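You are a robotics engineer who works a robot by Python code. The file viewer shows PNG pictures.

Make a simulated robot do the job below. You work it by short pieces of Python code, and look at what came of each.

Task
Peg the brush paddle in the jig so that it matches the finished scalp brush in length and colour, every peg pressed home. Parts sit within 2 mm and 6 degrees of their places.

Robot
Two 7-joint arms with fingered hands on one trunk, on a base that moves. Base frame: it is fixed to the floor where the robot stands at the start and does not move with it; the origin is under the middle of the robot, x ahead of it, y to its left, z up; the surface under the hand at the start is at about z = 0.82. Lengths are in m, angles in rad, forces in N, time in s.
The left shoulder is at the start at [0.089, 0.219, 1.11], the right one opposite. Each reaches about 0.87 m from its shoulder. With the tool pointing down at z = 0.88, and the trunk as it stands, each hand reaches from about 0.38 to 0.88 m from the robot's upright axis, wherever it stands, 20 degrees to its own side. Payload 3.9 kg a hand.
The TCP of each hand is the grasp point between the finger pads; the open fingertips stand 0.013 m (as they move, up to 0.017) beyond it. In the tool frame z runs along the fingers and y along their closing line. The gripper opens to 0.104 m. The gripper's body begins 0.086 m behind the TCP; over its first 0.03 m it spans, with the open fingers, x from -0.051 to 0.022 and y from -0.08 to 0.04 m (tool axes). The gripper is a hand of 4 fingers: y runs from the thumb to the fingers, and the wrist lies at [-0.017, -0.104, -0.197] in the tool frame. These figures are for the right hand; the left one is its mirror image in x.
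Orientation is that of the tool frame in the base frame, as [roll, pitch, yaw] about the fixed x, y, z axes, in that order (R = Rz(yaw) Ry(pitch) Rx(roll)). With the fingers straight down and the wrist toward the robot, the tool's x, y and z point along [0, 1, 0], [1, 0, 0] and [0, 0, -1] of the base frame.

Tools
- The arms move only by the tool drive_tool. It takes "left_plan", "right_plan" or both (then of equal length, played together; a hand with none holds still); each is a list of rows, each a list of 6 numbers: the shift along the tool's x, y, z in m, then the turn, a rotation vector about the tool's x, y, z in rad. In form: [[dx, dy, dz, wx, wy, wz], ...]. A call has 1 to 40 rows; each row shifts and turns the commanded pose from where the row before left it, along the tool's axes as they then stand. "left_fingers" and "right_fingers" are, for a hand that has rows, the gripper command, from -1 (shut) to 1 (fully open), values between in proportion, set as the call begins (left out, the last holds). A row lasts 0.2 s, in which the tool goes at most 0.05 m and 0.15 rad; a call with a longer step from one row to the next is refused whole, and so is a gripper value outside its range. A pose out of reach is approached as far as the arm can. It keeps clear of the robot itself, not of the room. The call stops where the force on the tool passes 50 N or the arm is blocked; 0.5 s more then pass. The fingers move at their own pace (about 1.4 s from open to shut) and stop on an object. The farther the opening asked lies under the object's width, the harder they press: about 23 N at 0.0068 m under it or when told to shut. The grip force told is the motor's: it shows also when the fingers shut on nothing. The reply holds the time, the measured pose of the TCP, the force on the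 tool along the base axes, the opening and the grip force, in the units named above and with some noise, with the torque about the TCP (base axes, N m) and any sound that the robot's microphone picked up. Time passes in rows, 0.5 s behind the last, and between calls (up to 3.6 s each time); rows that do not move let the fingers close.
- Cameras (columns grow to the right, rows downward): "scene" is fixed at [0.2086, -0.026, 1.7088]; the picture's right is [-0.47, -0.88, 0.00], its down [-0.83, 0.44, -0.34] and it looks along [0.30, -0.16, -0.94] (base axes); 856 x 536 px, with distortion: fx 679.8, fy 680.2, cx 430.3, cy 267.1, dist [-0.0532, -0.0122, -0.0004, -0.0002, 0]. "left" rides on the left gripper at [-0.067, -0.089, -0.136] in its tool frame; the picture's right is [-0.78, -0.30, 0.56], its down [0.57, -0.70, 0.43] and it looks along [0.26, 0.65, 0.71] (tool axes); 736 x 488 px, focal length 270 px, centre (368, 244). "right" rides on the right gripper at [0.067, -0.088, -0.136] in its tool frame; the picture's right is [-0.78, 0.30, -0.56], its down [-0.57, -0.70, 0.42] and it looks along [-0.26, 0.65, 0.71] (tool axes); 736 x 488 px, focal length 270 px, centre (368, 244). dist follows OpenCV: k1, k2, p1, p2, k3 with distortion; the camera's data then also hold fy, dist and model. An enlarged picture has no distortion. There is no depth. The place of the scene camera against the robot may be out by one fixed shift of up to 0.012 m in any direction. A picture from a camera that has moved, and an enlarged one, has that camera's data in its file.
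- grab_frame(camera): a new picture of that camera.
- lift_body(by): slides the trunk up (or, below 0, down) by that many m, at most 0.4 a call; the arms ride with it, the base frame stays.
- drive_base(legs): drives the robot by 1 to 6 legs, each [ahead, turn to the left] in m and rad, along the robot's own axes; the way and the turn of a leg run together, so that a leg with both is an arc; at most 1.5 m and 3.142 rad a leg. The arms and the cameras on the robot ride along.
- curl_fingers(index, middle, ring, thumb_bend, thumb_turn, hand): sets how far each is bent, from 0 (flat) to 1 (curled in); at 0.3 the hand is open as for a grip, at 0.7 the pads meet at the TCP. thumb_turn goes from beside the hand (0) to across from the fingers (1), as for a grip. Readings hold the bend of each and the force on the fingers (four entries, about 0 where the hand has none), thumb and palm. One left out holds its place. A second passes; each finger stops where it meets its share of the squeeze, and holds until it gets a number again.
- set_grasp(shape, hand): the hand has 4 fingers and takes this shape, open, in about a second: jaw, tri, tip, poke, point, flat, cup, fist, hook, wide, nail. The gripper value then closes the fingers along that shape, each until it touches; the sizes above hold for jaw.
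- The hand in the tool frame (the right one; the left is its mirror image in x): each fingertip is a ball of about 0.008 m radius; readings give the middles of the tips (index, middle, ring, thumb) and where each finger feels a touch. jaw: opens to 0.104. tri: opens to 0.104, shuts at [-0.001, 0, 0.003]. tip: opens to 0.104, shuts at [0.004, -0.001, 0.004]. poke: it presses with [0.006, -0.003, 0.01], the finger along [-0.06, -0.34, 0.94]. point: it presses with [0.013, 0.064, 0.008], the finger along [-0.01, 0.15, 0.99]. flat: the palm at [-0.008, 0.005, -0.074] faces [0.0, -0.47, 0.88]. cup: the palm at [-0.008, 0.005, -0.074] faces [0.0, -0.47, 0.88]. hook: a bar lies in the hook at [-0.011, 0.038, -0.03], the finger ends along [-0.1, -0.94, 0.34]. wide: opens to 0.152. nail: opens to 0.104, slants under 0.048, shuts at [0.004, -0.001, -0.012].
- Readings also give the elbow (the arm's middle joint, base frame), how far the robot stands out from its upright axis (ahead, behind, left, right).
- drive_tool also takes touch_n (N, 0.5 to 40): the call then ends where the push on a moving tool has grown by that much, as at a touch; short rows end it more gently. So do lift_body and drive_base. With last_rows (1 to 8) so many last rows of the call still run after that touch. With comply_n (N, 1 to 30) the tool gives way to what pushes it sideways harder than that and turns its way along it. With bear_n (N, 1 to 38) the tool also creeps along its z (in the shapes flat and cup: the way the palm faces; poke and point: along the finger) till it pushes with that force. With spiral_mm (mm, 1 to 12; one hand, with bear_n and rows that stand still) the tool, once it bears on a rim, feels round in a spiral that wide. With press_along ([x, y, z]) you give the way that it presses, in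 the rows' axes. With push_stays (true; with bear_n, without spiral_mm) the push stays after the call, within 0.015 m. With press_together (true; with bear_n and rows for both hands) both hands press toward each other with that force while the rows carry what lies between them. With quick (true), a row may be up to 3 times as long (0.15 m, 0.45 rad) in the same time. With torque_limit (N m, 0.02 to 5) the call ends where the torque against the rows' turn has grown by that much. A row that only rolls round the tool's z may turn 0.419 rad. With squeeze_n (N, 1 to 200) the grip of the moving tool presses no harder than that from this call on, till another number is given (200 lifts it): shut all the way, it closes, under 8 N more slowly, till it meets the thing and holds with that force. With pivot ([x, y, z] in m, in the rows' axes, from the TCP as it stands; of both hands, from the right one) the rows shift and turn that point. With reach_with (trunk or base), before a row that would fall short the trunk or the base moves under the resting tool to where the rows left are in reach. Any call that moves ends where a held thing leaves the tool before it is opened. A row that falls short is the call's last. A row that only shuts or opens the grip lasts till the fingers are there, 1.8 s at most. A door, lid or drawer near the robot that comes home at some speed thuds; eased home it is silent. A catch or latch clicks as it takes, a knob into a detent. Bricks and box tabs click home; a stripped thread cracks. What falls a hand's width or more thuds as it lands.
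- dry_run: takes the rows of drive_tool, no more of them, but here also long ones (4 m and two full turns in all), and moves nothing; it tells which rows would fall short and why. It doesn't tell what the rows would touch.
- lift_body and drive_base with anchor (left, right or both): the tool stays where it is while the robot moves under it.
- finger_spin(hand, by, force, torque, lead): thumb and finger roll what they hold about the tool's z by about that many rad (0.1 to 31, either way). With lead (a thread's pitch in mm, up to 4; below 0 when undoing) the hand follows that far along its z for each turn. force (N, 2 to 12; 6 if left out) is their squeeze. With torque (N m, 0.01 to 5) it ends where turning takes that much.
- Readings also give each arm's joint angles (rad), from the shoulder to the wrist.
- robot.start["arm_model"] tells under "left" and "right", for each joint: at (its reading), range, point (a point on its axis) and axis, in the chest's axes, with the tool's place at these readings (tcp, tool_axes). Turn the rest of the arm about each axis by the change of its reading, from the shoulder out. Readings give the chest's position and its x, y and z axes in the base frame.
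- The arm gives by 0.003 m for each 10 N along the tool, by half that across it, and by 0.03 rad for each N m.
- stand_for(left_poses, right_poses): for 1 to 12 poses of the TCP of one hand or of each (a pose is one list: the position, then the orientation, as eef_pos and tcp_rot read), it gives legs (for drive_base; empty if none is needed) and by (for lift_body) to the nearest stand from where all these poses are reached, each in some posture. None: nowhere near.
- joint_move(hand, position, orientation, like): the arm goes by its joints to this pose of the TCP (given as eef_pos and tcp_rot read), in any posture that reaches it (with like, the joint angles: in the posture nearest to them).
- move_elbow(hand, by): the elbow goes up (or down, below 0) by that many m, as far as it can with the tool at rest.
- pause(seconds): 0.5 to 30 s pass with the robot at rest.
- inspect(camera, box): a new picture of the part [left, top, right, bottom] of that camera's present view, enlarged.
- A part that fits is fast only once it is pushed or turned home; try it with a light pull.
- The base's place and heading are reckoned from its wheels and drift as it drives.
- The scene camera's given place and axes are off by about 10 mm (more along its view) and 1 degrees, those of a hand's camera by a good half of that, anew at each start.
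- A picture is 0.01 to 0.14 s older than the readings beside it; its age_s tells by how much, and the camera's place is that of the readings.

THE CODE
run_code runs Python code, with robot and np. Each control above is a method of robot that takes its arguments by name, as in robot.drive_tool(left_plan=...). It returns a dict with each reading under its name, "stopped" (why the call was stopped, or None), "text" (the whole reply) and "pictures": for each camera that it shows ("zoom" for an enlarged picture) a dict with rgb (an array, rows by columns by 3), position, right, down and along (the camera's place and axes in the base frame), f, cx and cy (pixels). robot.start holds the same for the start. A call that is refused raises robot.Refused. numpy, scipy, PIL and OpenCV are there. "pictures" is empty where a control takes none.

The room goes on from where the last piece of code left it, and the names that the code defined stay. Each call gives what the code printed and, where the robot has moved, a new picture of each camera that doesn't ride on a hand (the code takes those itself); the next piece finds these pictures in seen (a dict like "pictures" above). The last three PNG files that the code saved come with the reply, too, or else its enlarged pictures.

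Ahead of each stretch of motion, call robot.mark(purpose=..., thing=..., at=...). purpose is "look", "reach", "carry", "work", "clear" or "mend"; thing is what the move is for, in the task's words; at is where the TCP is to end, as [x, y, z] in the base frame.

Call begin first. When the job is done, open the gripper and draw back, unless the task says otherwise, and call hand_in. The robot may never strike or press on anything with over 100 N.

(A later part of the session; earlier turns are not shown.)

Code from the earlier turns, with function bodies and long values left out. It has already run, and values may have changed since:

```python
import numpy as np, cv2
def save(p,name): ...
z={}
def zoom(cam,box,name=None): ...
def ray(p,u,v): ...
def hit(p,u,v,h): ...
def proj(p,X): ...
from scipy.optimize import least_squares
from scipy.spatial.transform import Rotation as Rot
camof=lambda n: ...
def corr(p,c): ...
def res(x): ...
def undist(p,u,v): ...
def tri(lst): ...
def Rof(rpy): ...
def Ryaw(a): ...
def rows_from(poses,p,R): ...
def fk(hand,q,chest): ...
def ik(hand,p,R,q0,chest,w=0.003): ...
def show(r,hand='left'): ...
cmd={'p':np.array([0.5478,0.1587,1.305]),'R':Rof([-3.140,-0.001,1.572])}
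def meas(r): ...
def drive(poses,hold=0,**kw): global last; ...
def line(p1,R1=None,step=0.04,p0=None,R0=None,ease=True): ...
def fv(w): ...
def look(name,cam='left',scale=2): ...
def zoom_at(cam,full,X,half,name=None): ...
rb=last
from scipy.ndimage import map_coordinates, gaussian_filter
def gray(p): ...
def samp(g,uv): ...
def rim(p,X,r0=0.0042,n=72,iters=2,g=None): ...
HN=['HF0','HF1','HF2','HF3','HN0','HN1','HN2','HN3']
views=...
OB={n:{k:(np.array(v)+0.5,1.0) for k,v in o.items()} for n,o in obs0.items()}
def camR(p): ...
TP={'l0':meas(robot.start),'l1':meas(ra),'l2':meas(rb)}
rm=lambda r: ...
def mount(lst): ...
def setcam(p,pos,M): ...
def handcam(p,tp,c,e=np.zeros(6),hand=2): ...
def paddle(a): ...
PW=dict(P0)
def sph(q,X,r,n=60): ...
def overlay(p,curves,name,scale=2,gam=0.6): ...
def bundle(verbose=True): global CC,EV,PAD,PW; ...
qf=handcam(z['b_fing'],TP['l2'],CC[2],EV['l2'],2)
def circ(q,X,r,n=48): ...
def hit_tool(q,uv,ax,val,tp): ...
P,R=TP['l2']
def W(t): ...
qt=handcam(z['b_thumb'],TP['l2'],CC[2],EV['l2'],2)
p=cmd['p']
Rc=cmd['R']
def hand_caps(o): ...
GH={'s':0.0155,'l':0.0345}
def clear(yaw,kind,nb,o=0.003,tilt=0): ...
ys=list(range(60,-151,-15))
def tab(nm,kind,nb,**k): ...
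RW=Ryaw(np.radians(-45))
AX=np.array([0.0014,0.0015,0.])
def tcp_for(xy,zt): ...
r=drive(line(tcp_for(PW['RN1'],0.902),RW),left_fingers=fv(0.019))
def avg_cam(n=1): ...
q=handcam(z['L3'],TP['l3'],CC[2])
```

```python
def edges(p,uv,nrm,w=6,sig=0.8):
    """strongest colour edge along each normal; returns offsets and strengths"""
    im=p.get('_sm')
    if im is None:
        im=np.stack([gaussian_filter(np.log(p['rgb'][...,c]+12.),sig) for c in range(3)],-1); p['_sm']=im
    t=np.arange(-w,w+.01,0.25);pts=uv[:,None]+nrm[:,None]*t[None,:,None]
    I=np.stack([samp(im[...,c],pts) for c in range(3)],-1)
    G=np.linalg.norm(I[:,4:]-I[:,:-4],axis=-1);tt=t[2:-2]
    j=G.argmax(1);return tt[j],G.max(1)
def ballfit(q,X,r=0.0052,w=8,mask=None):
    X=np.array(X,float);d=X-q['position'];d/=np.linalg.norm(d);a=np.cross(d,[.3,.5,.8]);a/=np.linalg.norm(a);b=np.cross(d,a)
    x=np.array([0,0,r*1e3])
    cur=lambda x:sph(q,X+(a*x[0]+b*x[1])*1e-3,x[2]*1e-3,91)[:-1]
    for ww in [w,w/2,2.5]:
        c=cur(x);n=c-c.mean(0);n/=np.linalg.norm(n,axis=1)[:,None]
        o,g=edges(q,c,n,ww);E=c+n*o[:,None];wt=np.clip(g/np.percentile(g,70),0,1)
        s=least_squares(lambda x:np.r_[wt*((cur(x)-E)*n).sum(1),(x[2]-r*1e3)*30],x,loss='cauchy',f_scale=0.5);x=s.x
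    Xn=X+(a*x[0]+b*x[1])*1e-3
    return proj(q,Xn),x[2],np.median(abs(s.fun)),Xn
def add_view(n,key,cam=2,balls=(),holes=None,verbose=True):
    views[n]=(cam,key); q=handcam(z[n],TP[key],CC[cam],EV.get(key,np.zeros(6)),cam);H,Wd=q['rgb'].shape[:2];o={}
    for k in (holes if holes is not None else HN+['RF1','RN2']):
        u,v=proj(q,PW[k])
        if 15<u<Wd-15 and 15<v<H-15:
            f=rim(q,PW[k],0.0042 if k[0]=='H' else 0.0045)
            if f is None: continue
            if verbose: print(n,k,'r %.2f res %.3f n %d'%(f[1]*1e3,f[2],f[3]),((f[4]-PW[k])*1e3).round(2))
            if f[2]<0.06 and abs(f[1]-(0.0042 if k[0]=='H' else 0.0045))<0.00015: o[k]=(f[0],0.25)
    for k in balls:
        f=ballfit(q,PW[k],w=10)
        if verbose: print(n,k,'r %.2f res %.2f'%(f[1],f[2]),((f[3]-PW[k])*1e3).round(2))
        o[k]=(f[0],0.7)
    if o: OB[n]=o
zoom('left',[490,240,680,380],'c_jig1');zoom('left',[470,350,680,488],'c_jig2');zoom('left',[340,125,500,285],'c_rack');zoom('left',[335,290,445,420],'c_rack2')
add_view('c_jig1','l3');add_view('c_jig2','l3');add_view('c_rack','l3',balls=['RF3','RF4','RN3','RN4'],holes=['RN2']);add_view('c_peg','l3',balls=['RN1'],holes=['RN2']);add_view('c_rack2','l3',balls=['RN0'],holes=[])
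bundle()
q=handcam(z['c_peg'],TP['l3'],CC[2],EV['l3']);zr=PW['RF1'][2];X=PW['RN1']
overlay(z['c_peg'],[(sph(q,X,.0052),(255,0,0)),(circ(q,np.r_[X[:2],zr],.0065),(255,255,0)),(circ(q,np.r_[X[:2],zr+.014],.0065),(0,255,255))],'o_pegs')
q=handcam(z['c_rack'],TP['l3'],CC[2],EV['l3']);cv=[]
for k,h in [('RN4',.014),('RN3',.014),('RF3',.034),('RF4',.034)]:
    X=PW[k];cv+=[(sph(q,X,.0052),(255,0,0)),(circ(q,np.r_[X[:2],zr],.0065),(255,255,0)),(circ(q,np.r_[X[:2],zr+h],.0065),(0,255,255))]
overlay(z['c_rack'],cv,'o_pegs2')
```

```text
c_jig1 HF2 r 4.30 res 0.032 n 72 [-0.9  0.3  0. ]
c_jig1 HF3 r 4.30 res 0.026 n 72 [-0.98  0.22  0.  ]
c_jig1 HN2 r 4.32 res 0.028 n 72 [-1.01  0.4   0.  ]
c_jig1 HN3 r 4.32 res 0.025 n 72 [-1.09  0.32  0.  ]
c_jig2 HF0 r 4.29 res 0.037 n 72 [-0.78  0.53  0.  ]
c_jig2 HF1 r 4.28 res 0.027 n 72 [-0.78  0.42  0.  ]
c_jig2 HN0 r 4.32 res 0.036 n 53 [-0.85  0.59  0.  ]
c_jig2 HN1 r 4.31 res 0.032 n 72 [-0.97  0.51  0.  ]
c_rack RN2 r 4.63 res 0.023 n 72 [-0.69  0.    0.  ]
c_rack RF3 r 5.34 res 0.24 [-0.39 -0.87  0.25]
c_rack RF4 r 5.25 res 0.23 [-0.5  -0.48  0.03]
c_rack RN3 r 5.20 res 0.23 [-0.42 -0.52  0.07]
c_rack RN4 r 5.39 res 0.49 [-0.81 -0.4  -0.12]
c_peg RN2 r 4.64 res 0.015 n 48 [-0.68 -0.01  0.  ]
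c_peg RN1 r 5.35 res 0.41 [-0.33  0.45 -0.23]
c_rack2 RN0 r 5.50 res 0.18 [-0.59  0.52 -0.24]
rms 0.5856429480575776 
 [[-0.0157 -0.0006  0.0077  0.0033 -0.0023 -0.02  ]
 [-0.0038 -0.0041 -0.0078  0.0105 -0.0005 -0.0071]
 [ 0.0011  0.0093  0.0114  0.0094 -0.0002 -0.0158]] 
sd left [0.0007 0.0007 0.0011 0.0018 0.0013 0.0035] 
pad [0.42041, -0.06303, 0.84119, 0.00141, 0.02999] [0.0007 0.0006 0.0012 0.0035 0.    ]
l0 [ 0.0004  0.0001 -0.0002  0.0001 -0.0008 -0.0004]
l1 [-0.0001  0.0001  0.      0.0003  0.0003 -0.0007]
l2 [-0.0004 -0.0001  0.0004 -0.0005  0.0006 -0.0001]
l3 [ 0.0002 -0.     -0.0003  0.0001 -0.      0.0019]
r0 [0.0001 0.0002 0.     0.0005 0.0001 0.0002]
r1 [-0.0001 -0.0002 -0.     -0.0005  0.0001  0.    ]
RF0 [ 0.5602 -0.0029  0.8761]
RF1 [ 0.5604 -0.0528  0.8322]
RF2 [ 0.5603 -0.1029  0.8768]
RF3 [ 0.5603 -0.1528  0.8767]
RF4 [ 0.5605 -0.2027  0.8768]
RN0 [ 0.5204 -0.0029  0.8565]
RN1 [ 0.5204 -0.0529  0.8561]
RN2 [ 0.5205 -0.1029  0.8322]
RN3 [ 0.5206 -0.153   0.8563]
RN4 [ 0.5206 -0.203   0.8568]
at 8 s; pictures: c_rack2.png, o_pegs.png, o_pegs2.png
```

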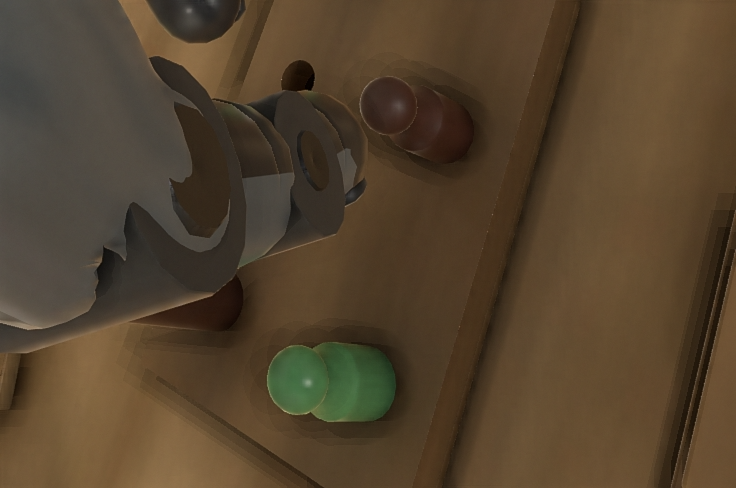

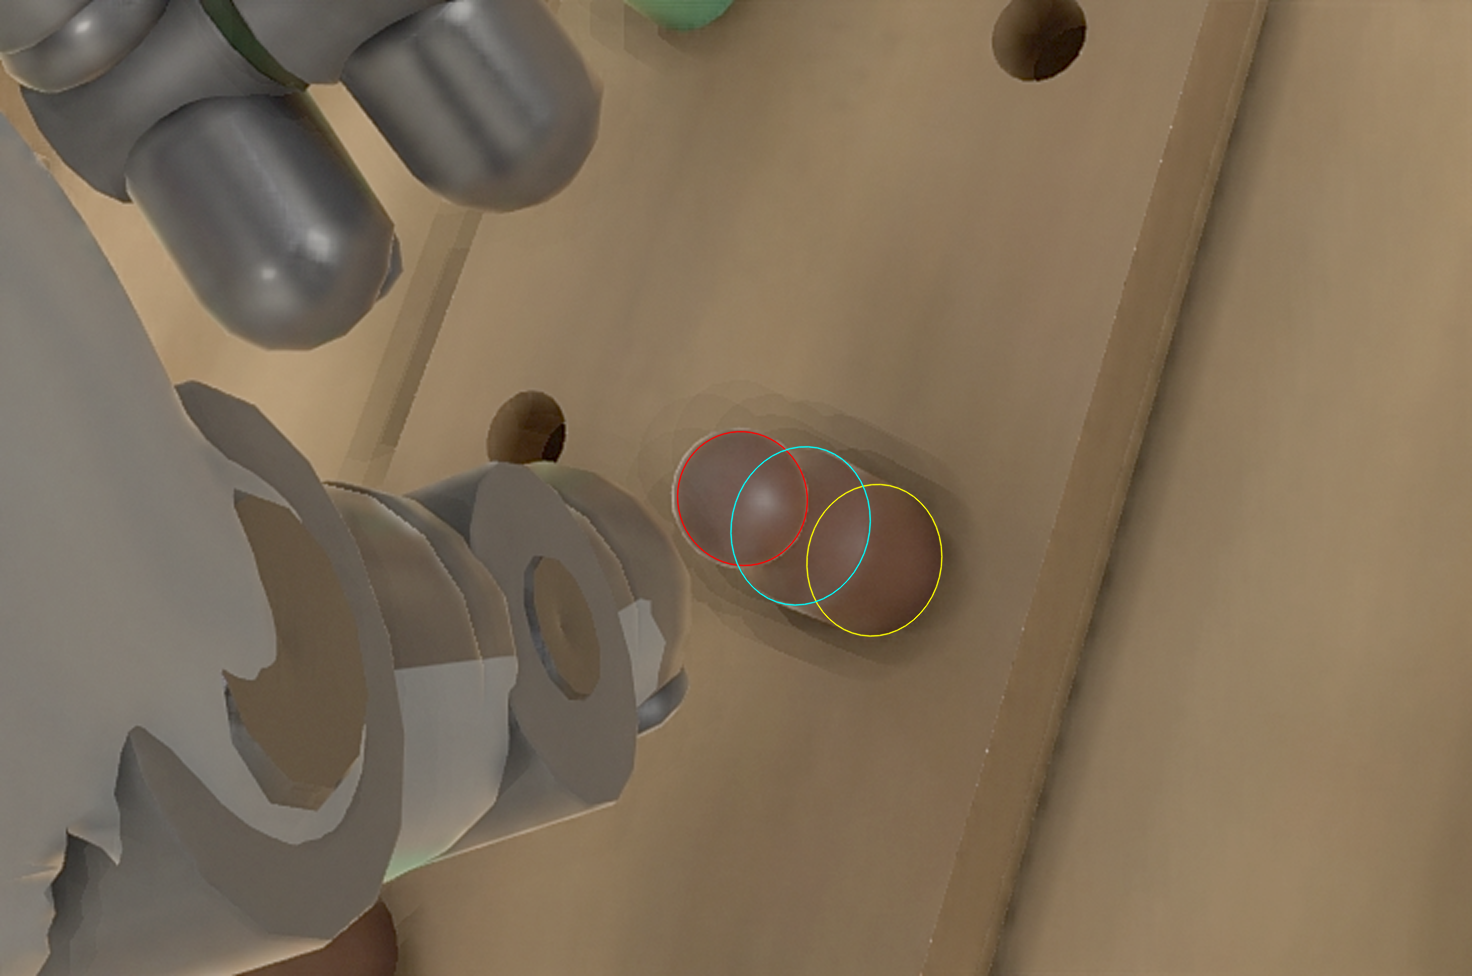

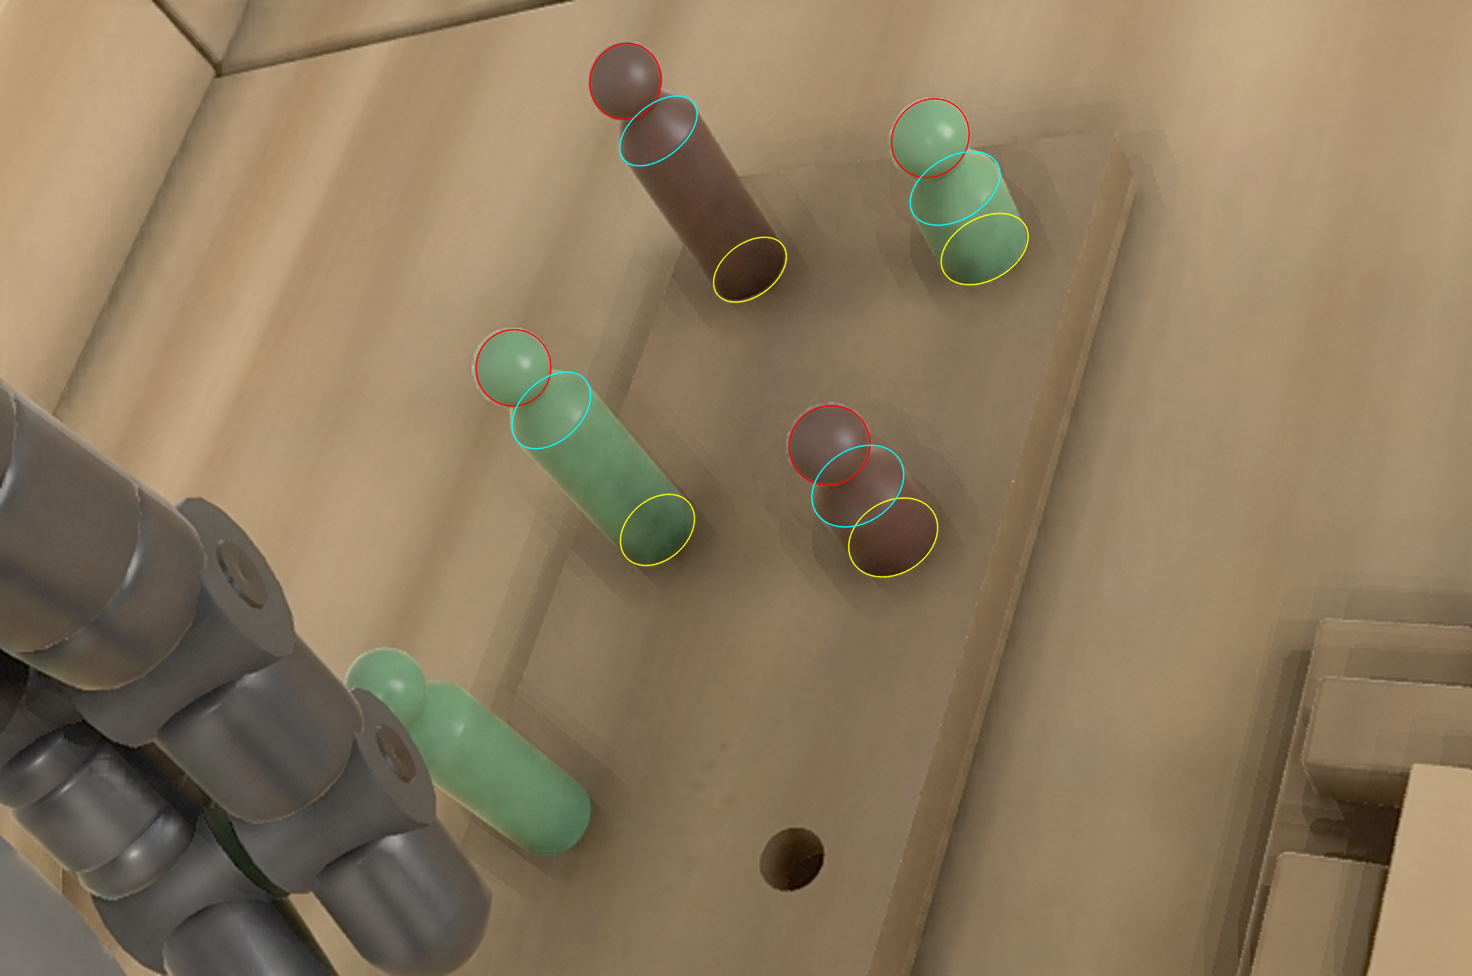

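```python
ZR=PW['RF1'][2]
tgt=tcp_for(PW['RN1'],ZR+0.0153)
robot.mark(purpose='reach',thing='short brown peg',at=[float(a) for a in tgt])
r=drive(line(tgt,RW,step=0.02),touch_n=4)
zoom('left',[325,260,445,345],'d_open');rd0=r
if not r['stopped']:
    r=drive([],hold=1,left_fingers=-1,squeeze_n=15); print(r['text'])
    zoom('left',[325,260,445,345],'d_shut');rd1=r
```

```text
stopped: None t 10.8 pos [ 0.5186 -0.0531  0.8482] err mm [ 0.2103 -0.2392  0.7233] rot err [-0.0011  0.0003  0.0026] 
  F [-0.1, 0.4, -0.2] w 0.0178 grip 0.1 ff [0.0, 0.0, 0.0, 0.0, 0.0, 0.0] 
  tips [[-0.0079, 0.0162, 0.0046], [0.0115, 0.0168, 0.0036], [0.0301, -0.0063, -0.054], [0.0, -0.0176, 0.0025]]
stopped: None t 11.9 pos [ 0.5188 -0.0532  0.8479] err mm [ 0.4103 -0.3392  0.4233] rot err [-0.0018 -0.0004  0.0026] 
  F [0.0, -0.8, -0.7] w 0.0032 grip 10.3 ff [5.2, 5.3, 0.0, 0.0, 10.1, 0.0] 
  tips [[-0.007, 0.0095, 0.0043], [0.011, 0.0086, 0.0037], [0.0303, -0.007, -0.056], [-0.0001, -0.0108, 0.003]]
clock: 11.9
left_eef_pos: [0.5188, -0.0532, 0.8479]
left_tcp_rot: [3.14, 0.001, 0.788]
left_force: [0.0, -0.8, -0.7]
left_mean force: [-0.2, 0.09, 0.1]
left_wrist_torque: [0.02, 0.01, 0.0]
left_width: 0.0032
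left_finger_force: 10.3
left_shape: tri
left_bend: [0.69, 0.69, 0.97, 0.68, 1.0]
left_finger forces: [5.2, 5.3, 0.0, 0.0, 10.1, 0.0]
left_fingertips: [[-0.007, 0.0095, 0.0043], [0.011, 0.0086, 0.0037], [0.0303, -0.007, -0.056], [-0.0001, -0.0108, 0.003]]
left_touch: [[-0.003, 0.006, 0.0049], [0.0072, 0.0064, 0.004], -, [-0.0001, -0.0056, 0.0027]]
left_joint angles: [0.958, 0.679, -1.461, 1.808, 0.541, -0.792, 0.873]
left_elbow: [0.3169, 0.3407, 1.1266]
right_eef_pos: [0.5198, -0.3117, 1.2834]
right_tcp_rot: [3.141, -0.001, 1.572]
right_force: [0.4, 0.2, -0.4]
right_mean force: [-0.27, 0.09, -0.37]
right_wrist_torque: [0.0, -0.03, 0.0]
right_width: 0.1036
right_finger_force: 0.0
right_shape: jaw
right_bend: [0.3, 0.3, 0.3, 0.3, 0.98]
right_finger forces: [0.0, 0.0, 0.1, 0.0, 0.1, 0.0]
right_fingertips: [[0.0128, 0.0583, 0.0036], [-0.0109, 0.0594, 0.0045], [-0.0352, 0.0598, -0.0001], [0.0005, -0.0601, 0.0008]]
right_joint angles: [0.113, 2.201, 0.297, 2.051, 1.925, -1.072, 0.681]
right_elbow: [0.0921, -0.4514, 1.4284]
left joints allow a turn about the tool's z of: [0.524, -1.92]
trunk travel left (down, up): [-0.7, 0.24]
robot x, y, heading: [-0.0015, 0.0047, -0.001]
stands out: [0.597, 0.235, 0.409, 0.532]
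chest position: [0.0002, 0.0008, 1.2474]
chest axes: [[1.0, 0.0, -0.0002], [0.0, 1.0, 0.0001], [0.0002, -0.0001, 1.0]]
at 12 s; pictures: scene, d_open.png, d_shut.png
```

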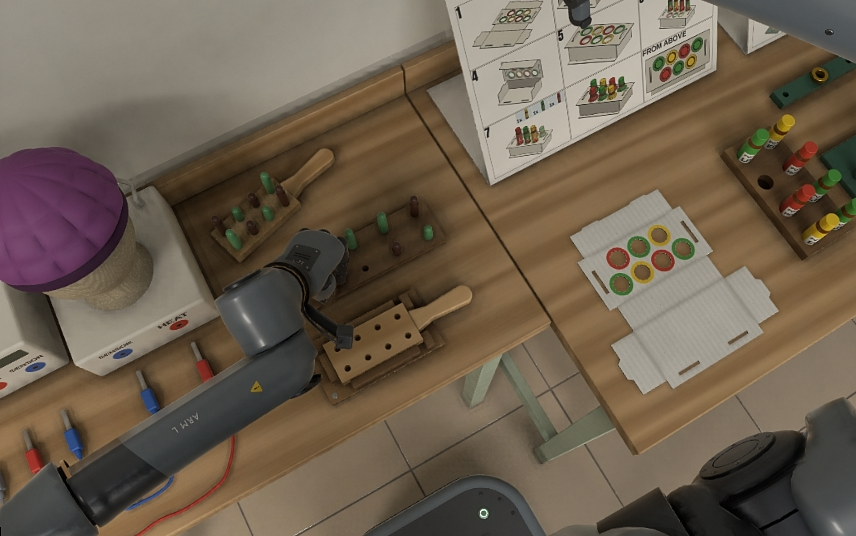

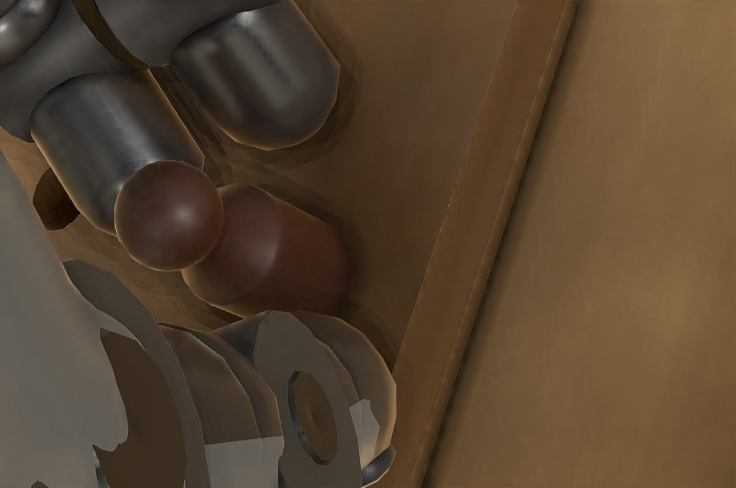

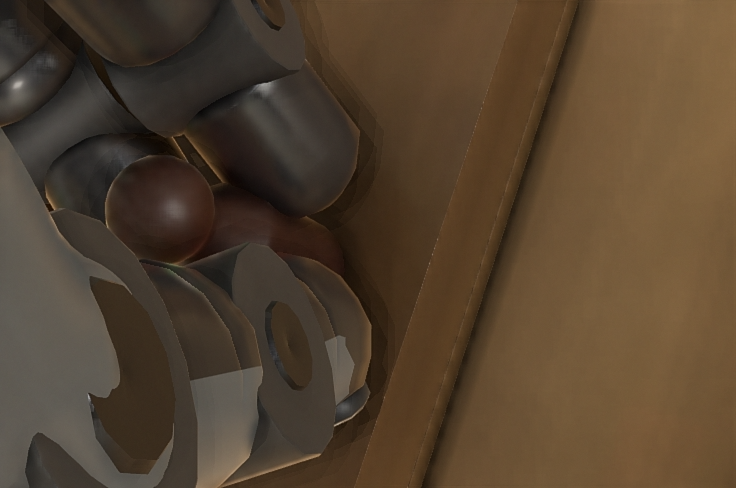

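```python
def arc(p1,zc,up=0.0,down=0.0,vmax=0.035,R1=None,v0=0.010,v1=0.007,rad=0.02):
    """rise straight by 'up' at least, cross at height zc, come down to p1; rounded corners, eased speed"""
    p0=cmd['p'];p1=np.array(p1,float);R0=cmd['R'];R1=R0 if R1 is None else R1
    a=np.r_[p0[:2],zc];b=np.r_[p1[:2],zc];L=np.linalg.norm(b-a);u=(b-a)/max(L,1e-9);Z=np.array([0,0,1.])
    ra=max(0,min(rad,zc-p0[2]-up));rb_=max(0,min(rad,zc-p1[2]-down));ha=min(L/2,2*rad);t=np.linspace(0,1,30)[:,None]
    bez=lambda A,B,C:(1-t)**2*A+2*t*(1-t)*B+t*t*C
    pts=np.vstack([p0,bez(a-Z*ra,a,a+u*ha),bez(b-u*ha,b,b-Z*rb_),p1])
    s=np.r_[0,np.cumsum(np.linalg.norm(np.diff(pts,axis=0),axis=1)+1e-9)];T=s[-1]
    ss=np.linspace(0,T,400);v=np.minimum(vmax,np.minimum(v0+0.45*ss,v1+0.45*(T-ss)))
    tt=np.r_[0,np.cumsum(np.diff(ss)/v[1:])];n=int(np.ceil(tt[-1]));si=np.interp(np.arange(1,n+1)*tt[-1]/n,tt,ss)
    rv=Rot.from_matrix(R1@R0.T).as_rotvec();out=[]
    for x in si:
        pp=np.array([np.interp(x,s,pts[:,k]) for k in range(3)]);f=np.clip((pp-a)@u/max(L,1e-9),0,1) if L>0.01 else x/T
        out.append((pp,Rot.from_rotvec(f*rv).as_matrix()@R0))
    out[-1]=(p1,R1);return out
ZP=PAD[2];AX=np.array([0.0020,0.0013,0])
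tgt=tcp_for(PW['HN1'],ZP+0.0157+0.012+0.005)
robot.mark(purpose='carry',thing='short brown peg',at=[float(a) for a in tcp_for(PW['HN1'],ZP+0.0157)])
ps=arc(tgt,0.888,up=0.018);print(np.array([p for p,_ in ps]))
r=drive(ps,left_fingers=-1);re=r;print(r['left_touch'])
look('L4');zoom('left',[325,260,445,345],'e_peg')
```

```text
[[ 0.5184 -0.0529  0.8589]
 [ 0.5164 -0.0528  0.8759]
 [ 0.4938 -0.0519  0.8871]
 [ 0.4617 -0.0507  0.888 ]
 [ 0.4347 -0.0497  0.8878]
 [ 0.417  -0.0491  0.8856]
 [ 0.4063 -0.0487  0.8808]
 [ 0.4031 -0.0486  0.8739]]
stopped: None t 13.9 pos [ 0.4038 -0.0489  0.8739] err mm [ 0.7412 -0.345   0.013 ] rot err [-0.0018 -0.0004  0.0026] 
  F [0.3, -0.3, 0.1] w 0.0034 grip 15.0 ff [7.7, 8.0, 0.0, 0.0, 13.9, 0.1] 
  tips [[-0.007, 0.0095, 0.0043], [0.011, 0.0086, 0.0037], [0.0302, -0.0043, -0.0641], [0.0003, -0.0102, 0.0024]]
[[-0.0025, 0.0059, 0.0046], [0.0069, 0.0061, 0.0042], None, [0.0001, -0.0038, 0.0032]]
at 14 s; pictures: scene, L4.png, e_peg.png
```

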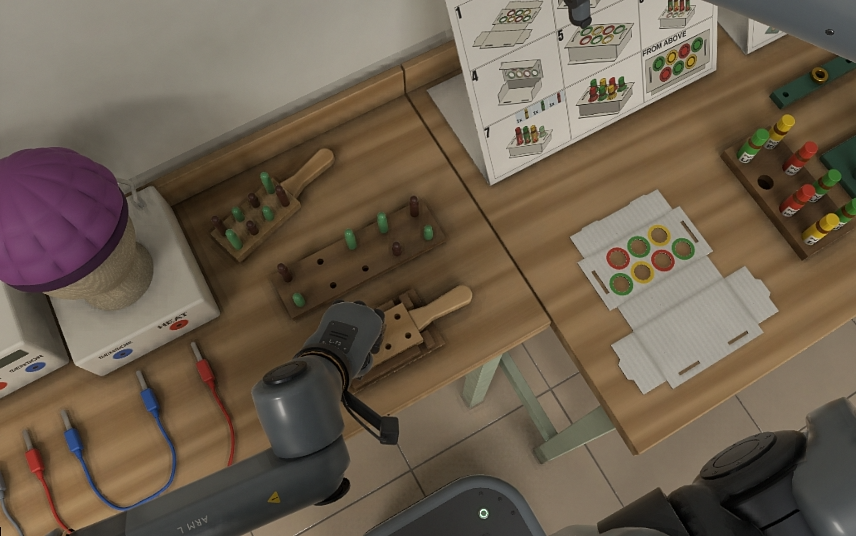

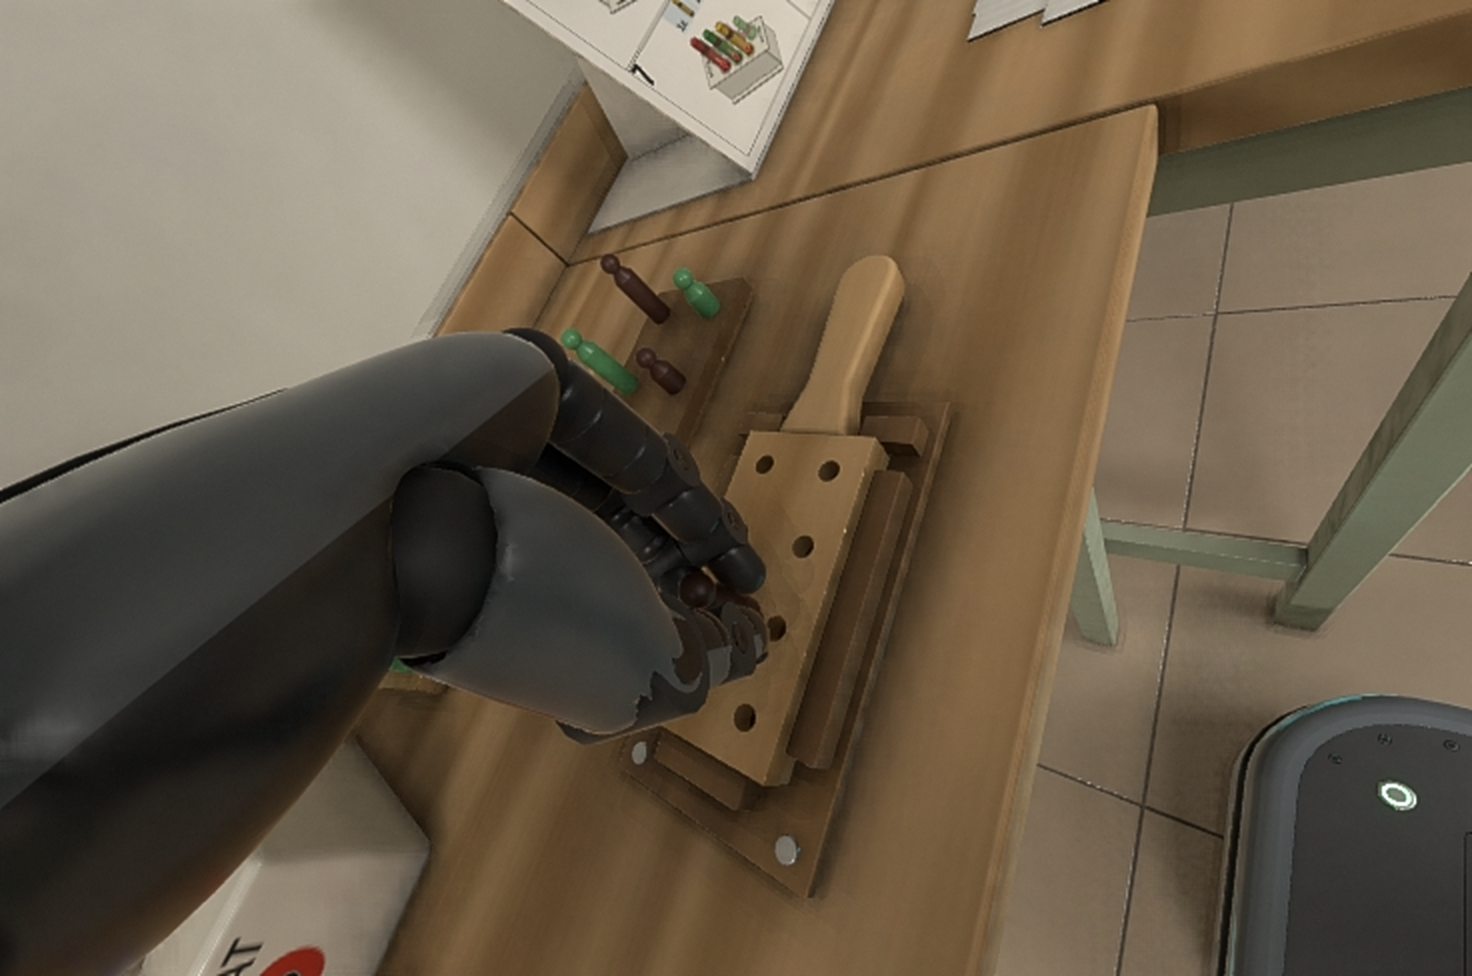

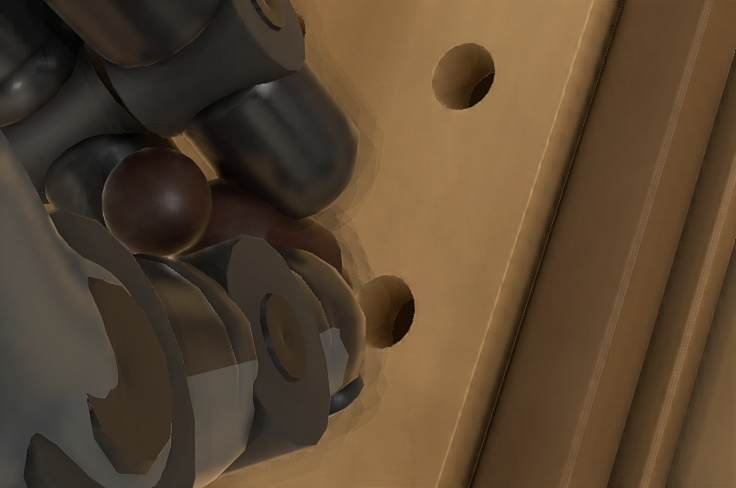

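```python
I3=(np.zeros(3),np.eye(3))
def toolcam(p): return handcam(p,I3,CC[2])
def peg_curves(q,B,ax,L,n=60):
    """B: centre of shoulder plane, ax: unit axis pointing up the peg, L: shank length. Returns dict of curves"""
    v=q['position']-B;e1=v-(v@ax)*ax;dd=np.linalg.norm(e1);e1/=dd;e2=np.cross(ax,e1);rr=0.0065
    ph=np.arccos(rr/dd);t=np.linspace(0,L,max(12,int(L*1500)))[:,None]
    o={'ball':sph(q,B+ax*(L+BH),0.00525,91)[:-1]}
    for nm,sg in [('s1',1),('s2',-1)]: o[nm]=proj(q,B+rr*(np.cos(ph)*e1+sg*np.sin(ph)*e2)+t*ax)
    a=np.linspace(-ph,ph,40)[:,None];o['base']=proj(q,B+rr*(np.cos(a)*e1+np.sin(a)*e2))
    o['top']=proj(q,B+ax*L+rr*(np.cos(a)*e1+np.sin(a)*e2))
    return o
BH=0.0105
def normals(c,closed=False):
    d=np.roll(c,-1,0)-np.roll(c,1,0) if closed else np.gradient(c,axis=0)
    d/=np.linalg.norm(d,axis=1)[:,None];return np.c_[d[:,1],-d[:,0]]
def axof(x): 
    a=np.array([x[3],x[4],-1.]);return a/np.linalg.norm(a)
THUMB=np.array([(0,150),(50,205),(100,225),(130,250),(175,255),(235,232),(265,236),(275,246),(300,248),(335,272),(368,325),(368,488),(0,488)],np.float32)
INDEX=np.array([(185,135),(200,0),(330,0),(362,150),(345,205),(305,223),(270,215),(245,198)],np.float32)
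def pegfit(p,x0,L,masks=(),sd=(.002,.002,.0003,.1,.1),ws=(8,4,2.5),name=None):
    q=toolcam(p);x=np.array(x0,float);keys=['ball','s1','s2','base']
    cur=lambda x:np.vstack([c for k,c in peg_curves(q,x[:3],axof(x),L).items() if k in keys])
    for w in ws:
        cs=peg_curves(q,x[:3],axof(x),L);c=np.vstack([cs[k] for k in keys]);n=np.vstack([normals(cs[k],k=='ball') for k in keys])
        kind=np.concatenate([[k]*len(cs[k]) for k in keys])
        ok=np.ones(len(c),bool)
        for m in masks: ok&=np.array([cv2.pointPolygonTest(m,(float(u),float(v)),True)<-3 for u,v in c])
        ok&=(kind=='ball')|np.array([cv2.pointPolygonTest(cs['ball'].astype(np.float32),(float(u),float(v)),True)<-4 for u,v in c])
        o,g=edges(p,c,n,w,1.0);E=c+n*o[:,None];wt=np.clip(g/0.15,0,1)*ok
        s=least_squares(lambda x:np.r_[wt*((cur(x)-E)*n).sum(1),(x-x0)/sd*1.0],x,loss='cauchy',f_scale=0.7,x_scale=[.001]*3+[.05]*2);x=s.x
    if name:
        cs=peg_curves(q,x[:3],axof(x),L)
        overlay(p,[(cs[k],(0,255,255)) for k in cs]+[(np.array([e-.4,e+.4]),(255,255,0)) for e in E[wt>0.3]]+[(np.vstack([m,m[:1]]),(255,0,255)) for m in masks]+[(circ(q,x[:3]-axof(x)*0.010,0.004),(255,0,0))],name)
    return x
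def pose_fit(names,tp,holes,verbose=True,sdr=0.0015):
    """tool pose from hole rims, with the reading as prior"""
    ob=[]
    for n in names:
        q=handcam(z[n],tp,CC[2]);H,Wd=q['rgb'].shape[:2]
        for k in holes:
            u,v=proj(q,PW[k])
            if 30<u<Wd-30 and 30<v<H-30:
                r0=0.00425 if k[0]=='H' else 0.00455
                f=rim(q,PW[k],r0)
                if f is not None and f[2]<0.06 and abs(f[1]-r0)<0.0002 and np.linalg.norm(f[4]-PW[k])<0.003: ob.append((n,k,f[0],0.3 if f[3]>65 else 0.8))
    def res(e): return np.concatenate([(proj(handcam(z[n],tp,CC[2],e),PW[k])-uv)/sd for n,k,uv,sd in ob]+[e/([.0005]*3+[sdr]*3)])
    s=least_squares(res,np.zeros(6),x_scale=.001);e=s.x
    if verbose: print('holes',[o[1] for o in ob],'e',(e*1e3).round(2),'rms',np.sqrt(np.mean(s.fun**2)).round(2))
    return tp[0]+e[:3],Rot.from_rotvec(e[3:]).as_matrix()@tp[1]
P,R=meas(rd0);B0=R.T@(np.r_[PW['RN1'][:2],ZR]-P);print('expected',B0)
TH0=THUMB+np.float32([28,72]);IN0=INDEX+np.float32([-20,-68])
x_open=pegfit(z['d_open'],np.r_[B0,0,0],0.014,[TH0],sd=(.002,.002,.0003,.003,.003),name='o1');print(x_open)
x_shut=pegfit(z['d_shut'],x_open,0.014,[THUMB+np.float32([6,8]),INDEX],ws=(12,6,3,2.5),name='o2');print(x_shut)
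x_e=pegfit(z['e_peg'],x_shut,0.014,[THUMB,INDEX],ws=(12,6,3,2.5),name='o3');print(x_e)
z['e_h1']=zoom('left',[340,205,460,295]);z['e_h2']=zoom('left',[330,300,450,385])
tp=pose_fit(['e_peg','e_h1','e_h2'],meas(re),['HN0','HN1','HN2','HN3','HF3'])
print('hole in tool',tp[1].T@(PW['HN1']-tp[0]))
```

```text
expected [0.0014 0.0012 0.016 ]
[ 0.0009  0.0005  0.0144 -0.0168 -0.003 ]
[ 0.0001 -0.0012  0.0101 -0.0434 -0.0091]
[ 0.0002 -0.0012  0.0101 -0.0463  0.0263]
holes ['HN1', 'HN2', 'HN2', 'HN3', 'HF3', 'HN0', 'HN1'] e [0.09 1.05 0.1  0.36 0.15 0.98] rms 0.52
hole in tool [0.0009 0.0012 0.0328]
at 14 s; pictures: o1.png, o2.png, o3.png
```

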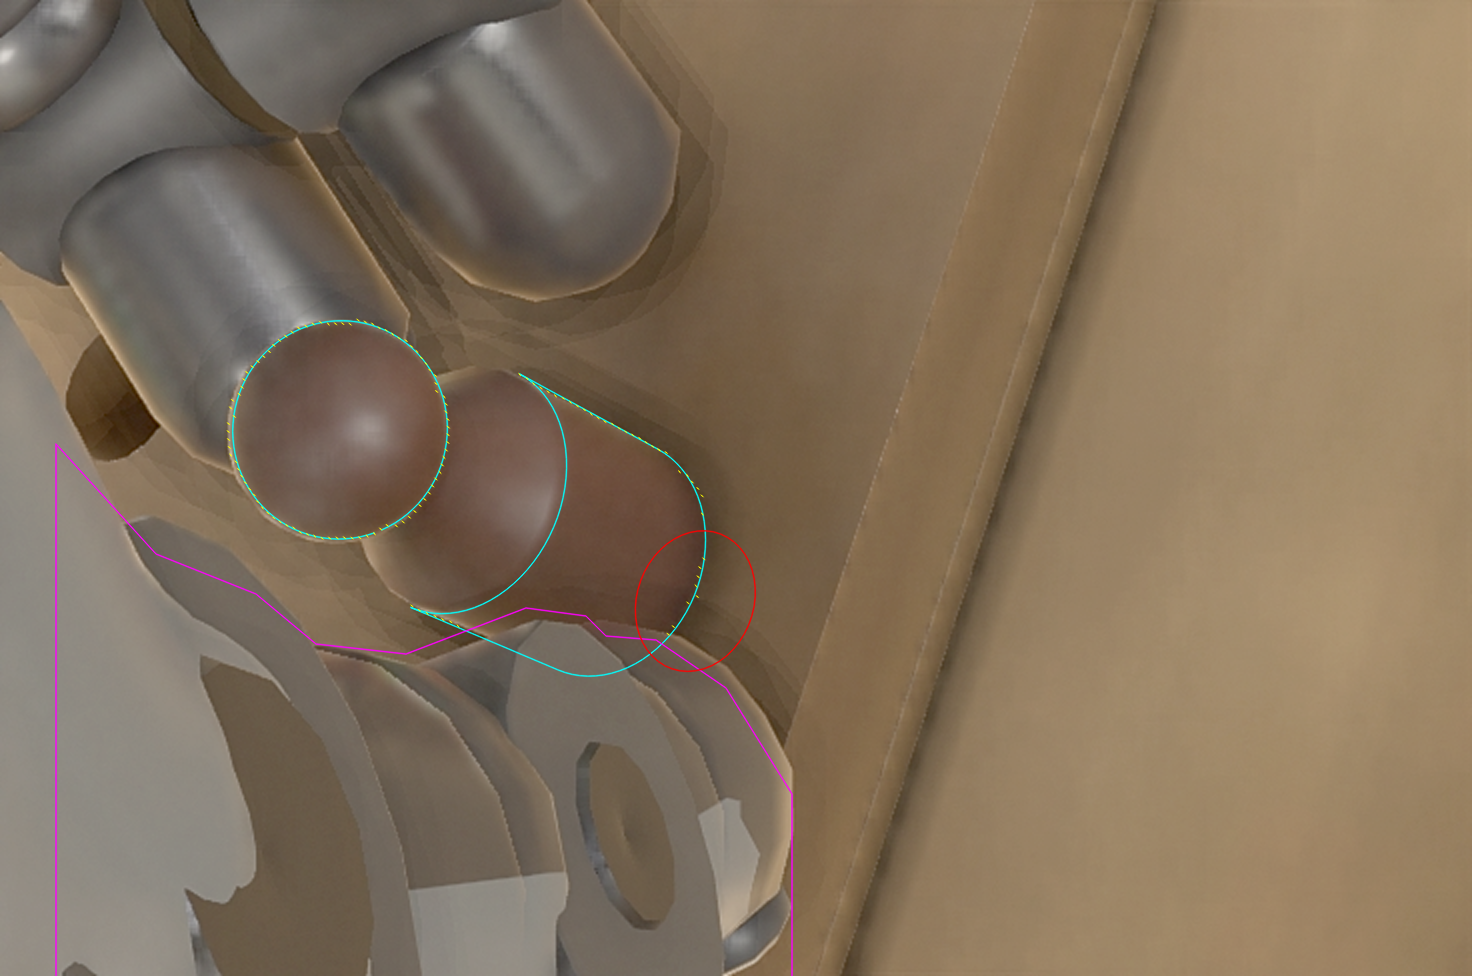

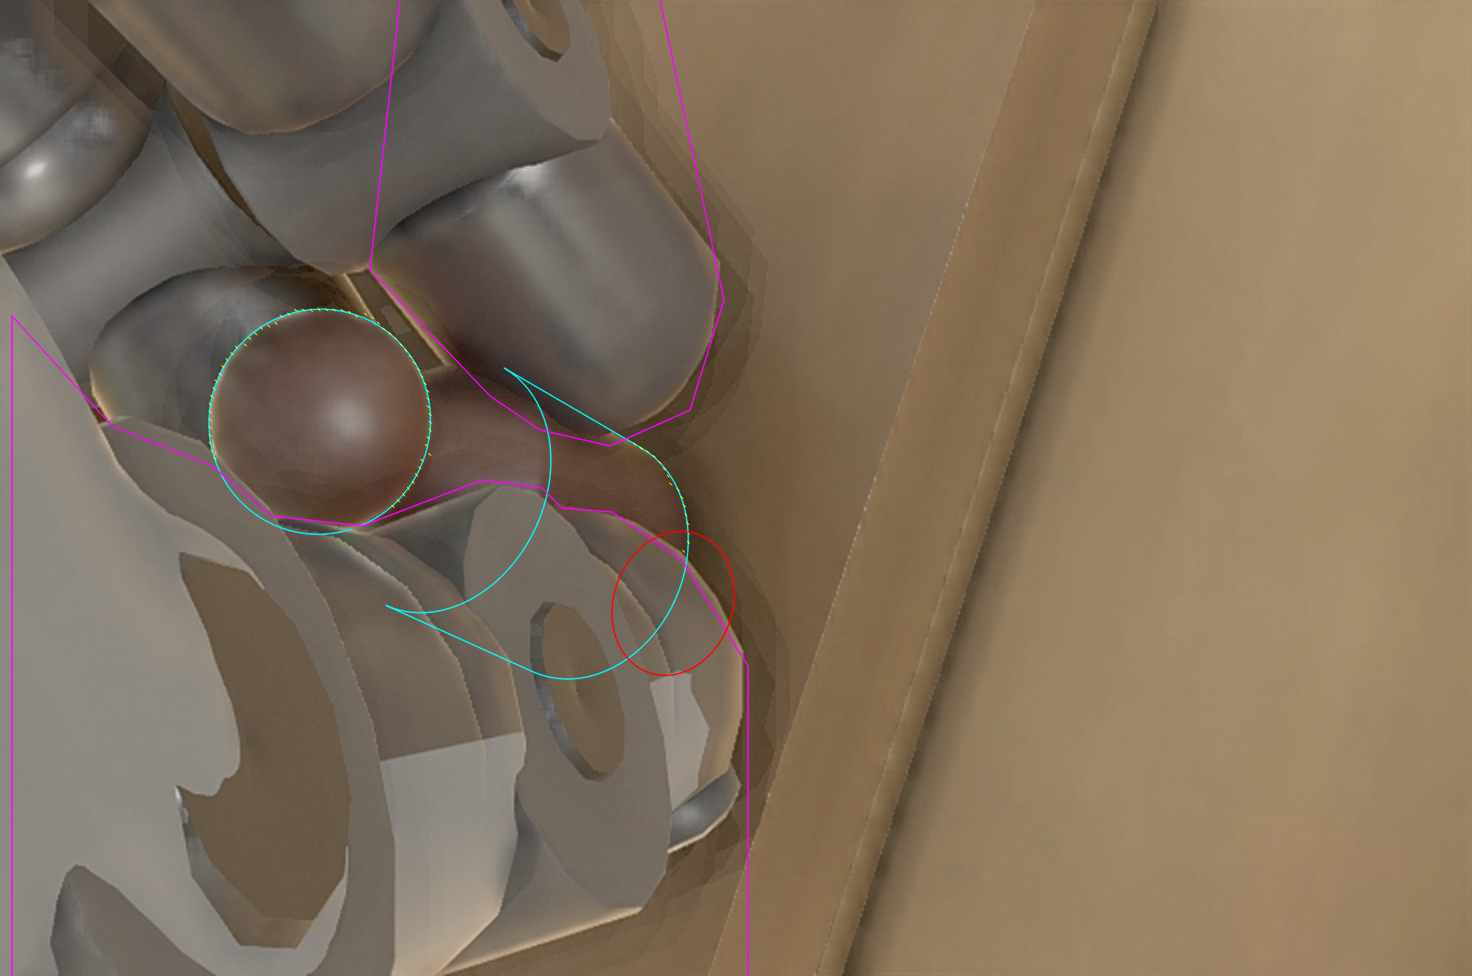

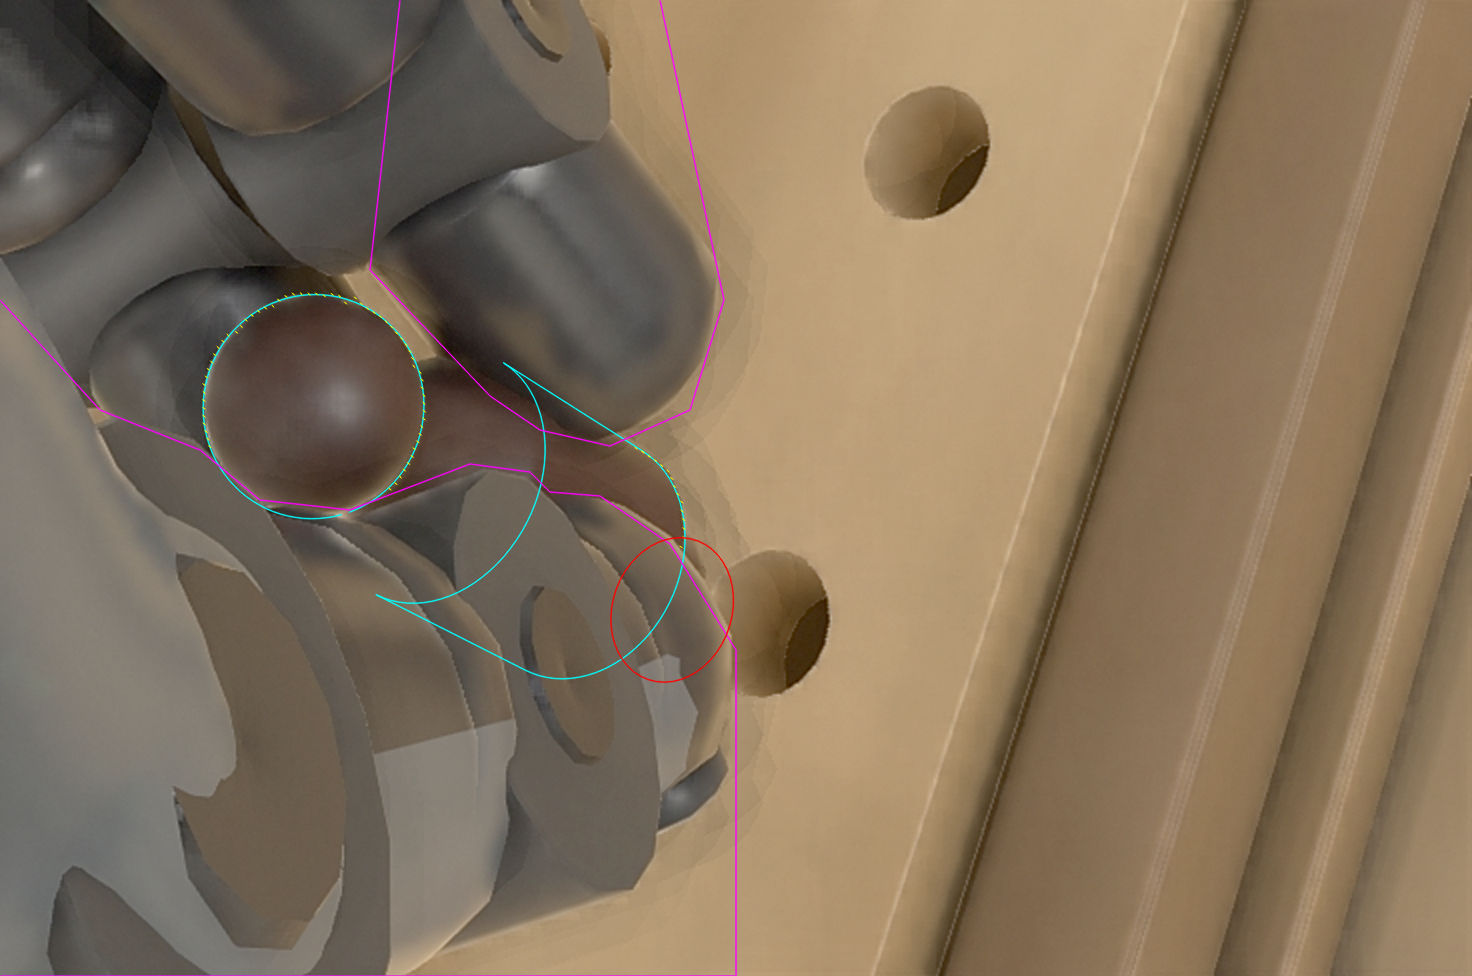

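```python
def edges(p,uv,nrm,w=6,sig=0.8):
    im=p.get('_sm2')
    if im is None:
        im=np.stack([gaussian_filter(p['rgb'][...,c]/60.,sig) for c in range(3)],-1); p['_sm2']=im
    t=np.arange(-w,w+.01,0.25);pts=uv[:,None]+nrm[:,None]*t[None,:,None]
    I=np.stack([samp(im[...,c],pts) for c in range(3)],-1)
    G=np.linalg.norm(I[:,4:]-I[:,:-4],axis=-1);tt=t[2:-2]
    j=G.argmax(1);return tt[j],G.max(1)
def rob(r,c=0.7): return np.sign(r)*c*np.sqrt(np.log1p((r/c)**2))
def pegfit(p,x0,L,masks=(),sd=(.002,.002,.00003,.1,.1),ws=(8,4,2.5),name=None,start=None,stem=0.008):
    q=toolcam(p);x0=np.array(x0,float);x=np.array(x0 if start is None else start,float);keys=['ball','s1','s2','base']
    cur=lambda x:np.vstack([c for k,c in peg_curves(q,x[:3],axof(x),L).items() if k in keys])
    for w in ws:
        cs=peg_curves(q,x[:3],axof(x),L);c=np.vstack([cs[k] for k in keys]);n=np.vstack([normals(cs[k],k=='ball') for k in keys])
        kind=np.concatenate([[k]*len(cs[k]) for k in keys])
        ok=np.ones(len(c),bool)
        for m in masks: ok&=np.array([cv2.pointPolygonTest(m,(float(u),float(v)),True)<-3 for u,v in c])
        ok&=(kind=='ball')|np.array([cv2.pointPolygonTest(cs['ball'].astype(np.float32),(float(u),float(v)),True)<-4 for u,v in c])
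        o,g=edges(p,c,n,w,1.0);E=c+n*o[:,None];wt=np.clip(g/0.1,0,1)*ok
        s=least_squares(lambda x:np.r_[wt*rob(((cur(x)-E)*n).sum(1),max(0.7,w/4)),(x-x0)/sd],x,x_scale=[.001]*3+[.05]*2);x=s.x
    if name:
        cs=peg_curves(q,x[:3],axof(x),L)
        overlay(p,[(cs[k],(0,255,255)) for k in cs]+[(np.array([e-.4,e+.4]),(255,255,0)) for e in E[wt>0.3]]+[(np.vstack([m,m[:1]]),(255,0,255)) for m in masks]+[(circ(q,x[:3]-axof(x)*stem,0.004),(255,0,0))],name)
    return x
for BH in [0.0100,0.0105,0.011]:
    x_open=pegfit(z['d_open'],np.r_[B0,0,0],0.014,[TH0],name='o1')
    x_shut=pegfit(z['d_shut'],x_open,0.014,[THUMB+np.float32([6,8]),INDEX],ws=(12,6,3,2.5))
    x_e=pegfit(z['e_peg'],x_shut,0.014,[THUMB,INDEX],ws=(12,6,3,2.5),name='o3');print(BH,x_open*1e3,x_shut*1e3,x_e*1e3)
BH=0.0105
```

```text
0.01 [ 1.1971  0.9331 16.016  24.1155 36.3342] [ 2.4422  1.9312 16.0118 -1.4591 48.5604] [  2.5608   1.8432  16.0063   2.9484 100.2217]
0.0105 [ 1.2732  0.9937 16.0167  7.4313 18.7314] [  2.4778   1.9637  16.0125 -14.7799  30.584 ] [  2.5967   1.9154  16.0078 -10.9251  78.5512]
0.011 [ 1.3437  1.071  16.017  -7.9272  1.9746] [  2.5251   2.0476  16.0128 -27.7473  11.2288] [  2.6573   1.9853  16.0085 -25.1604  57.9876]
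at 14 s; pictures: o1.png, o3.png
```

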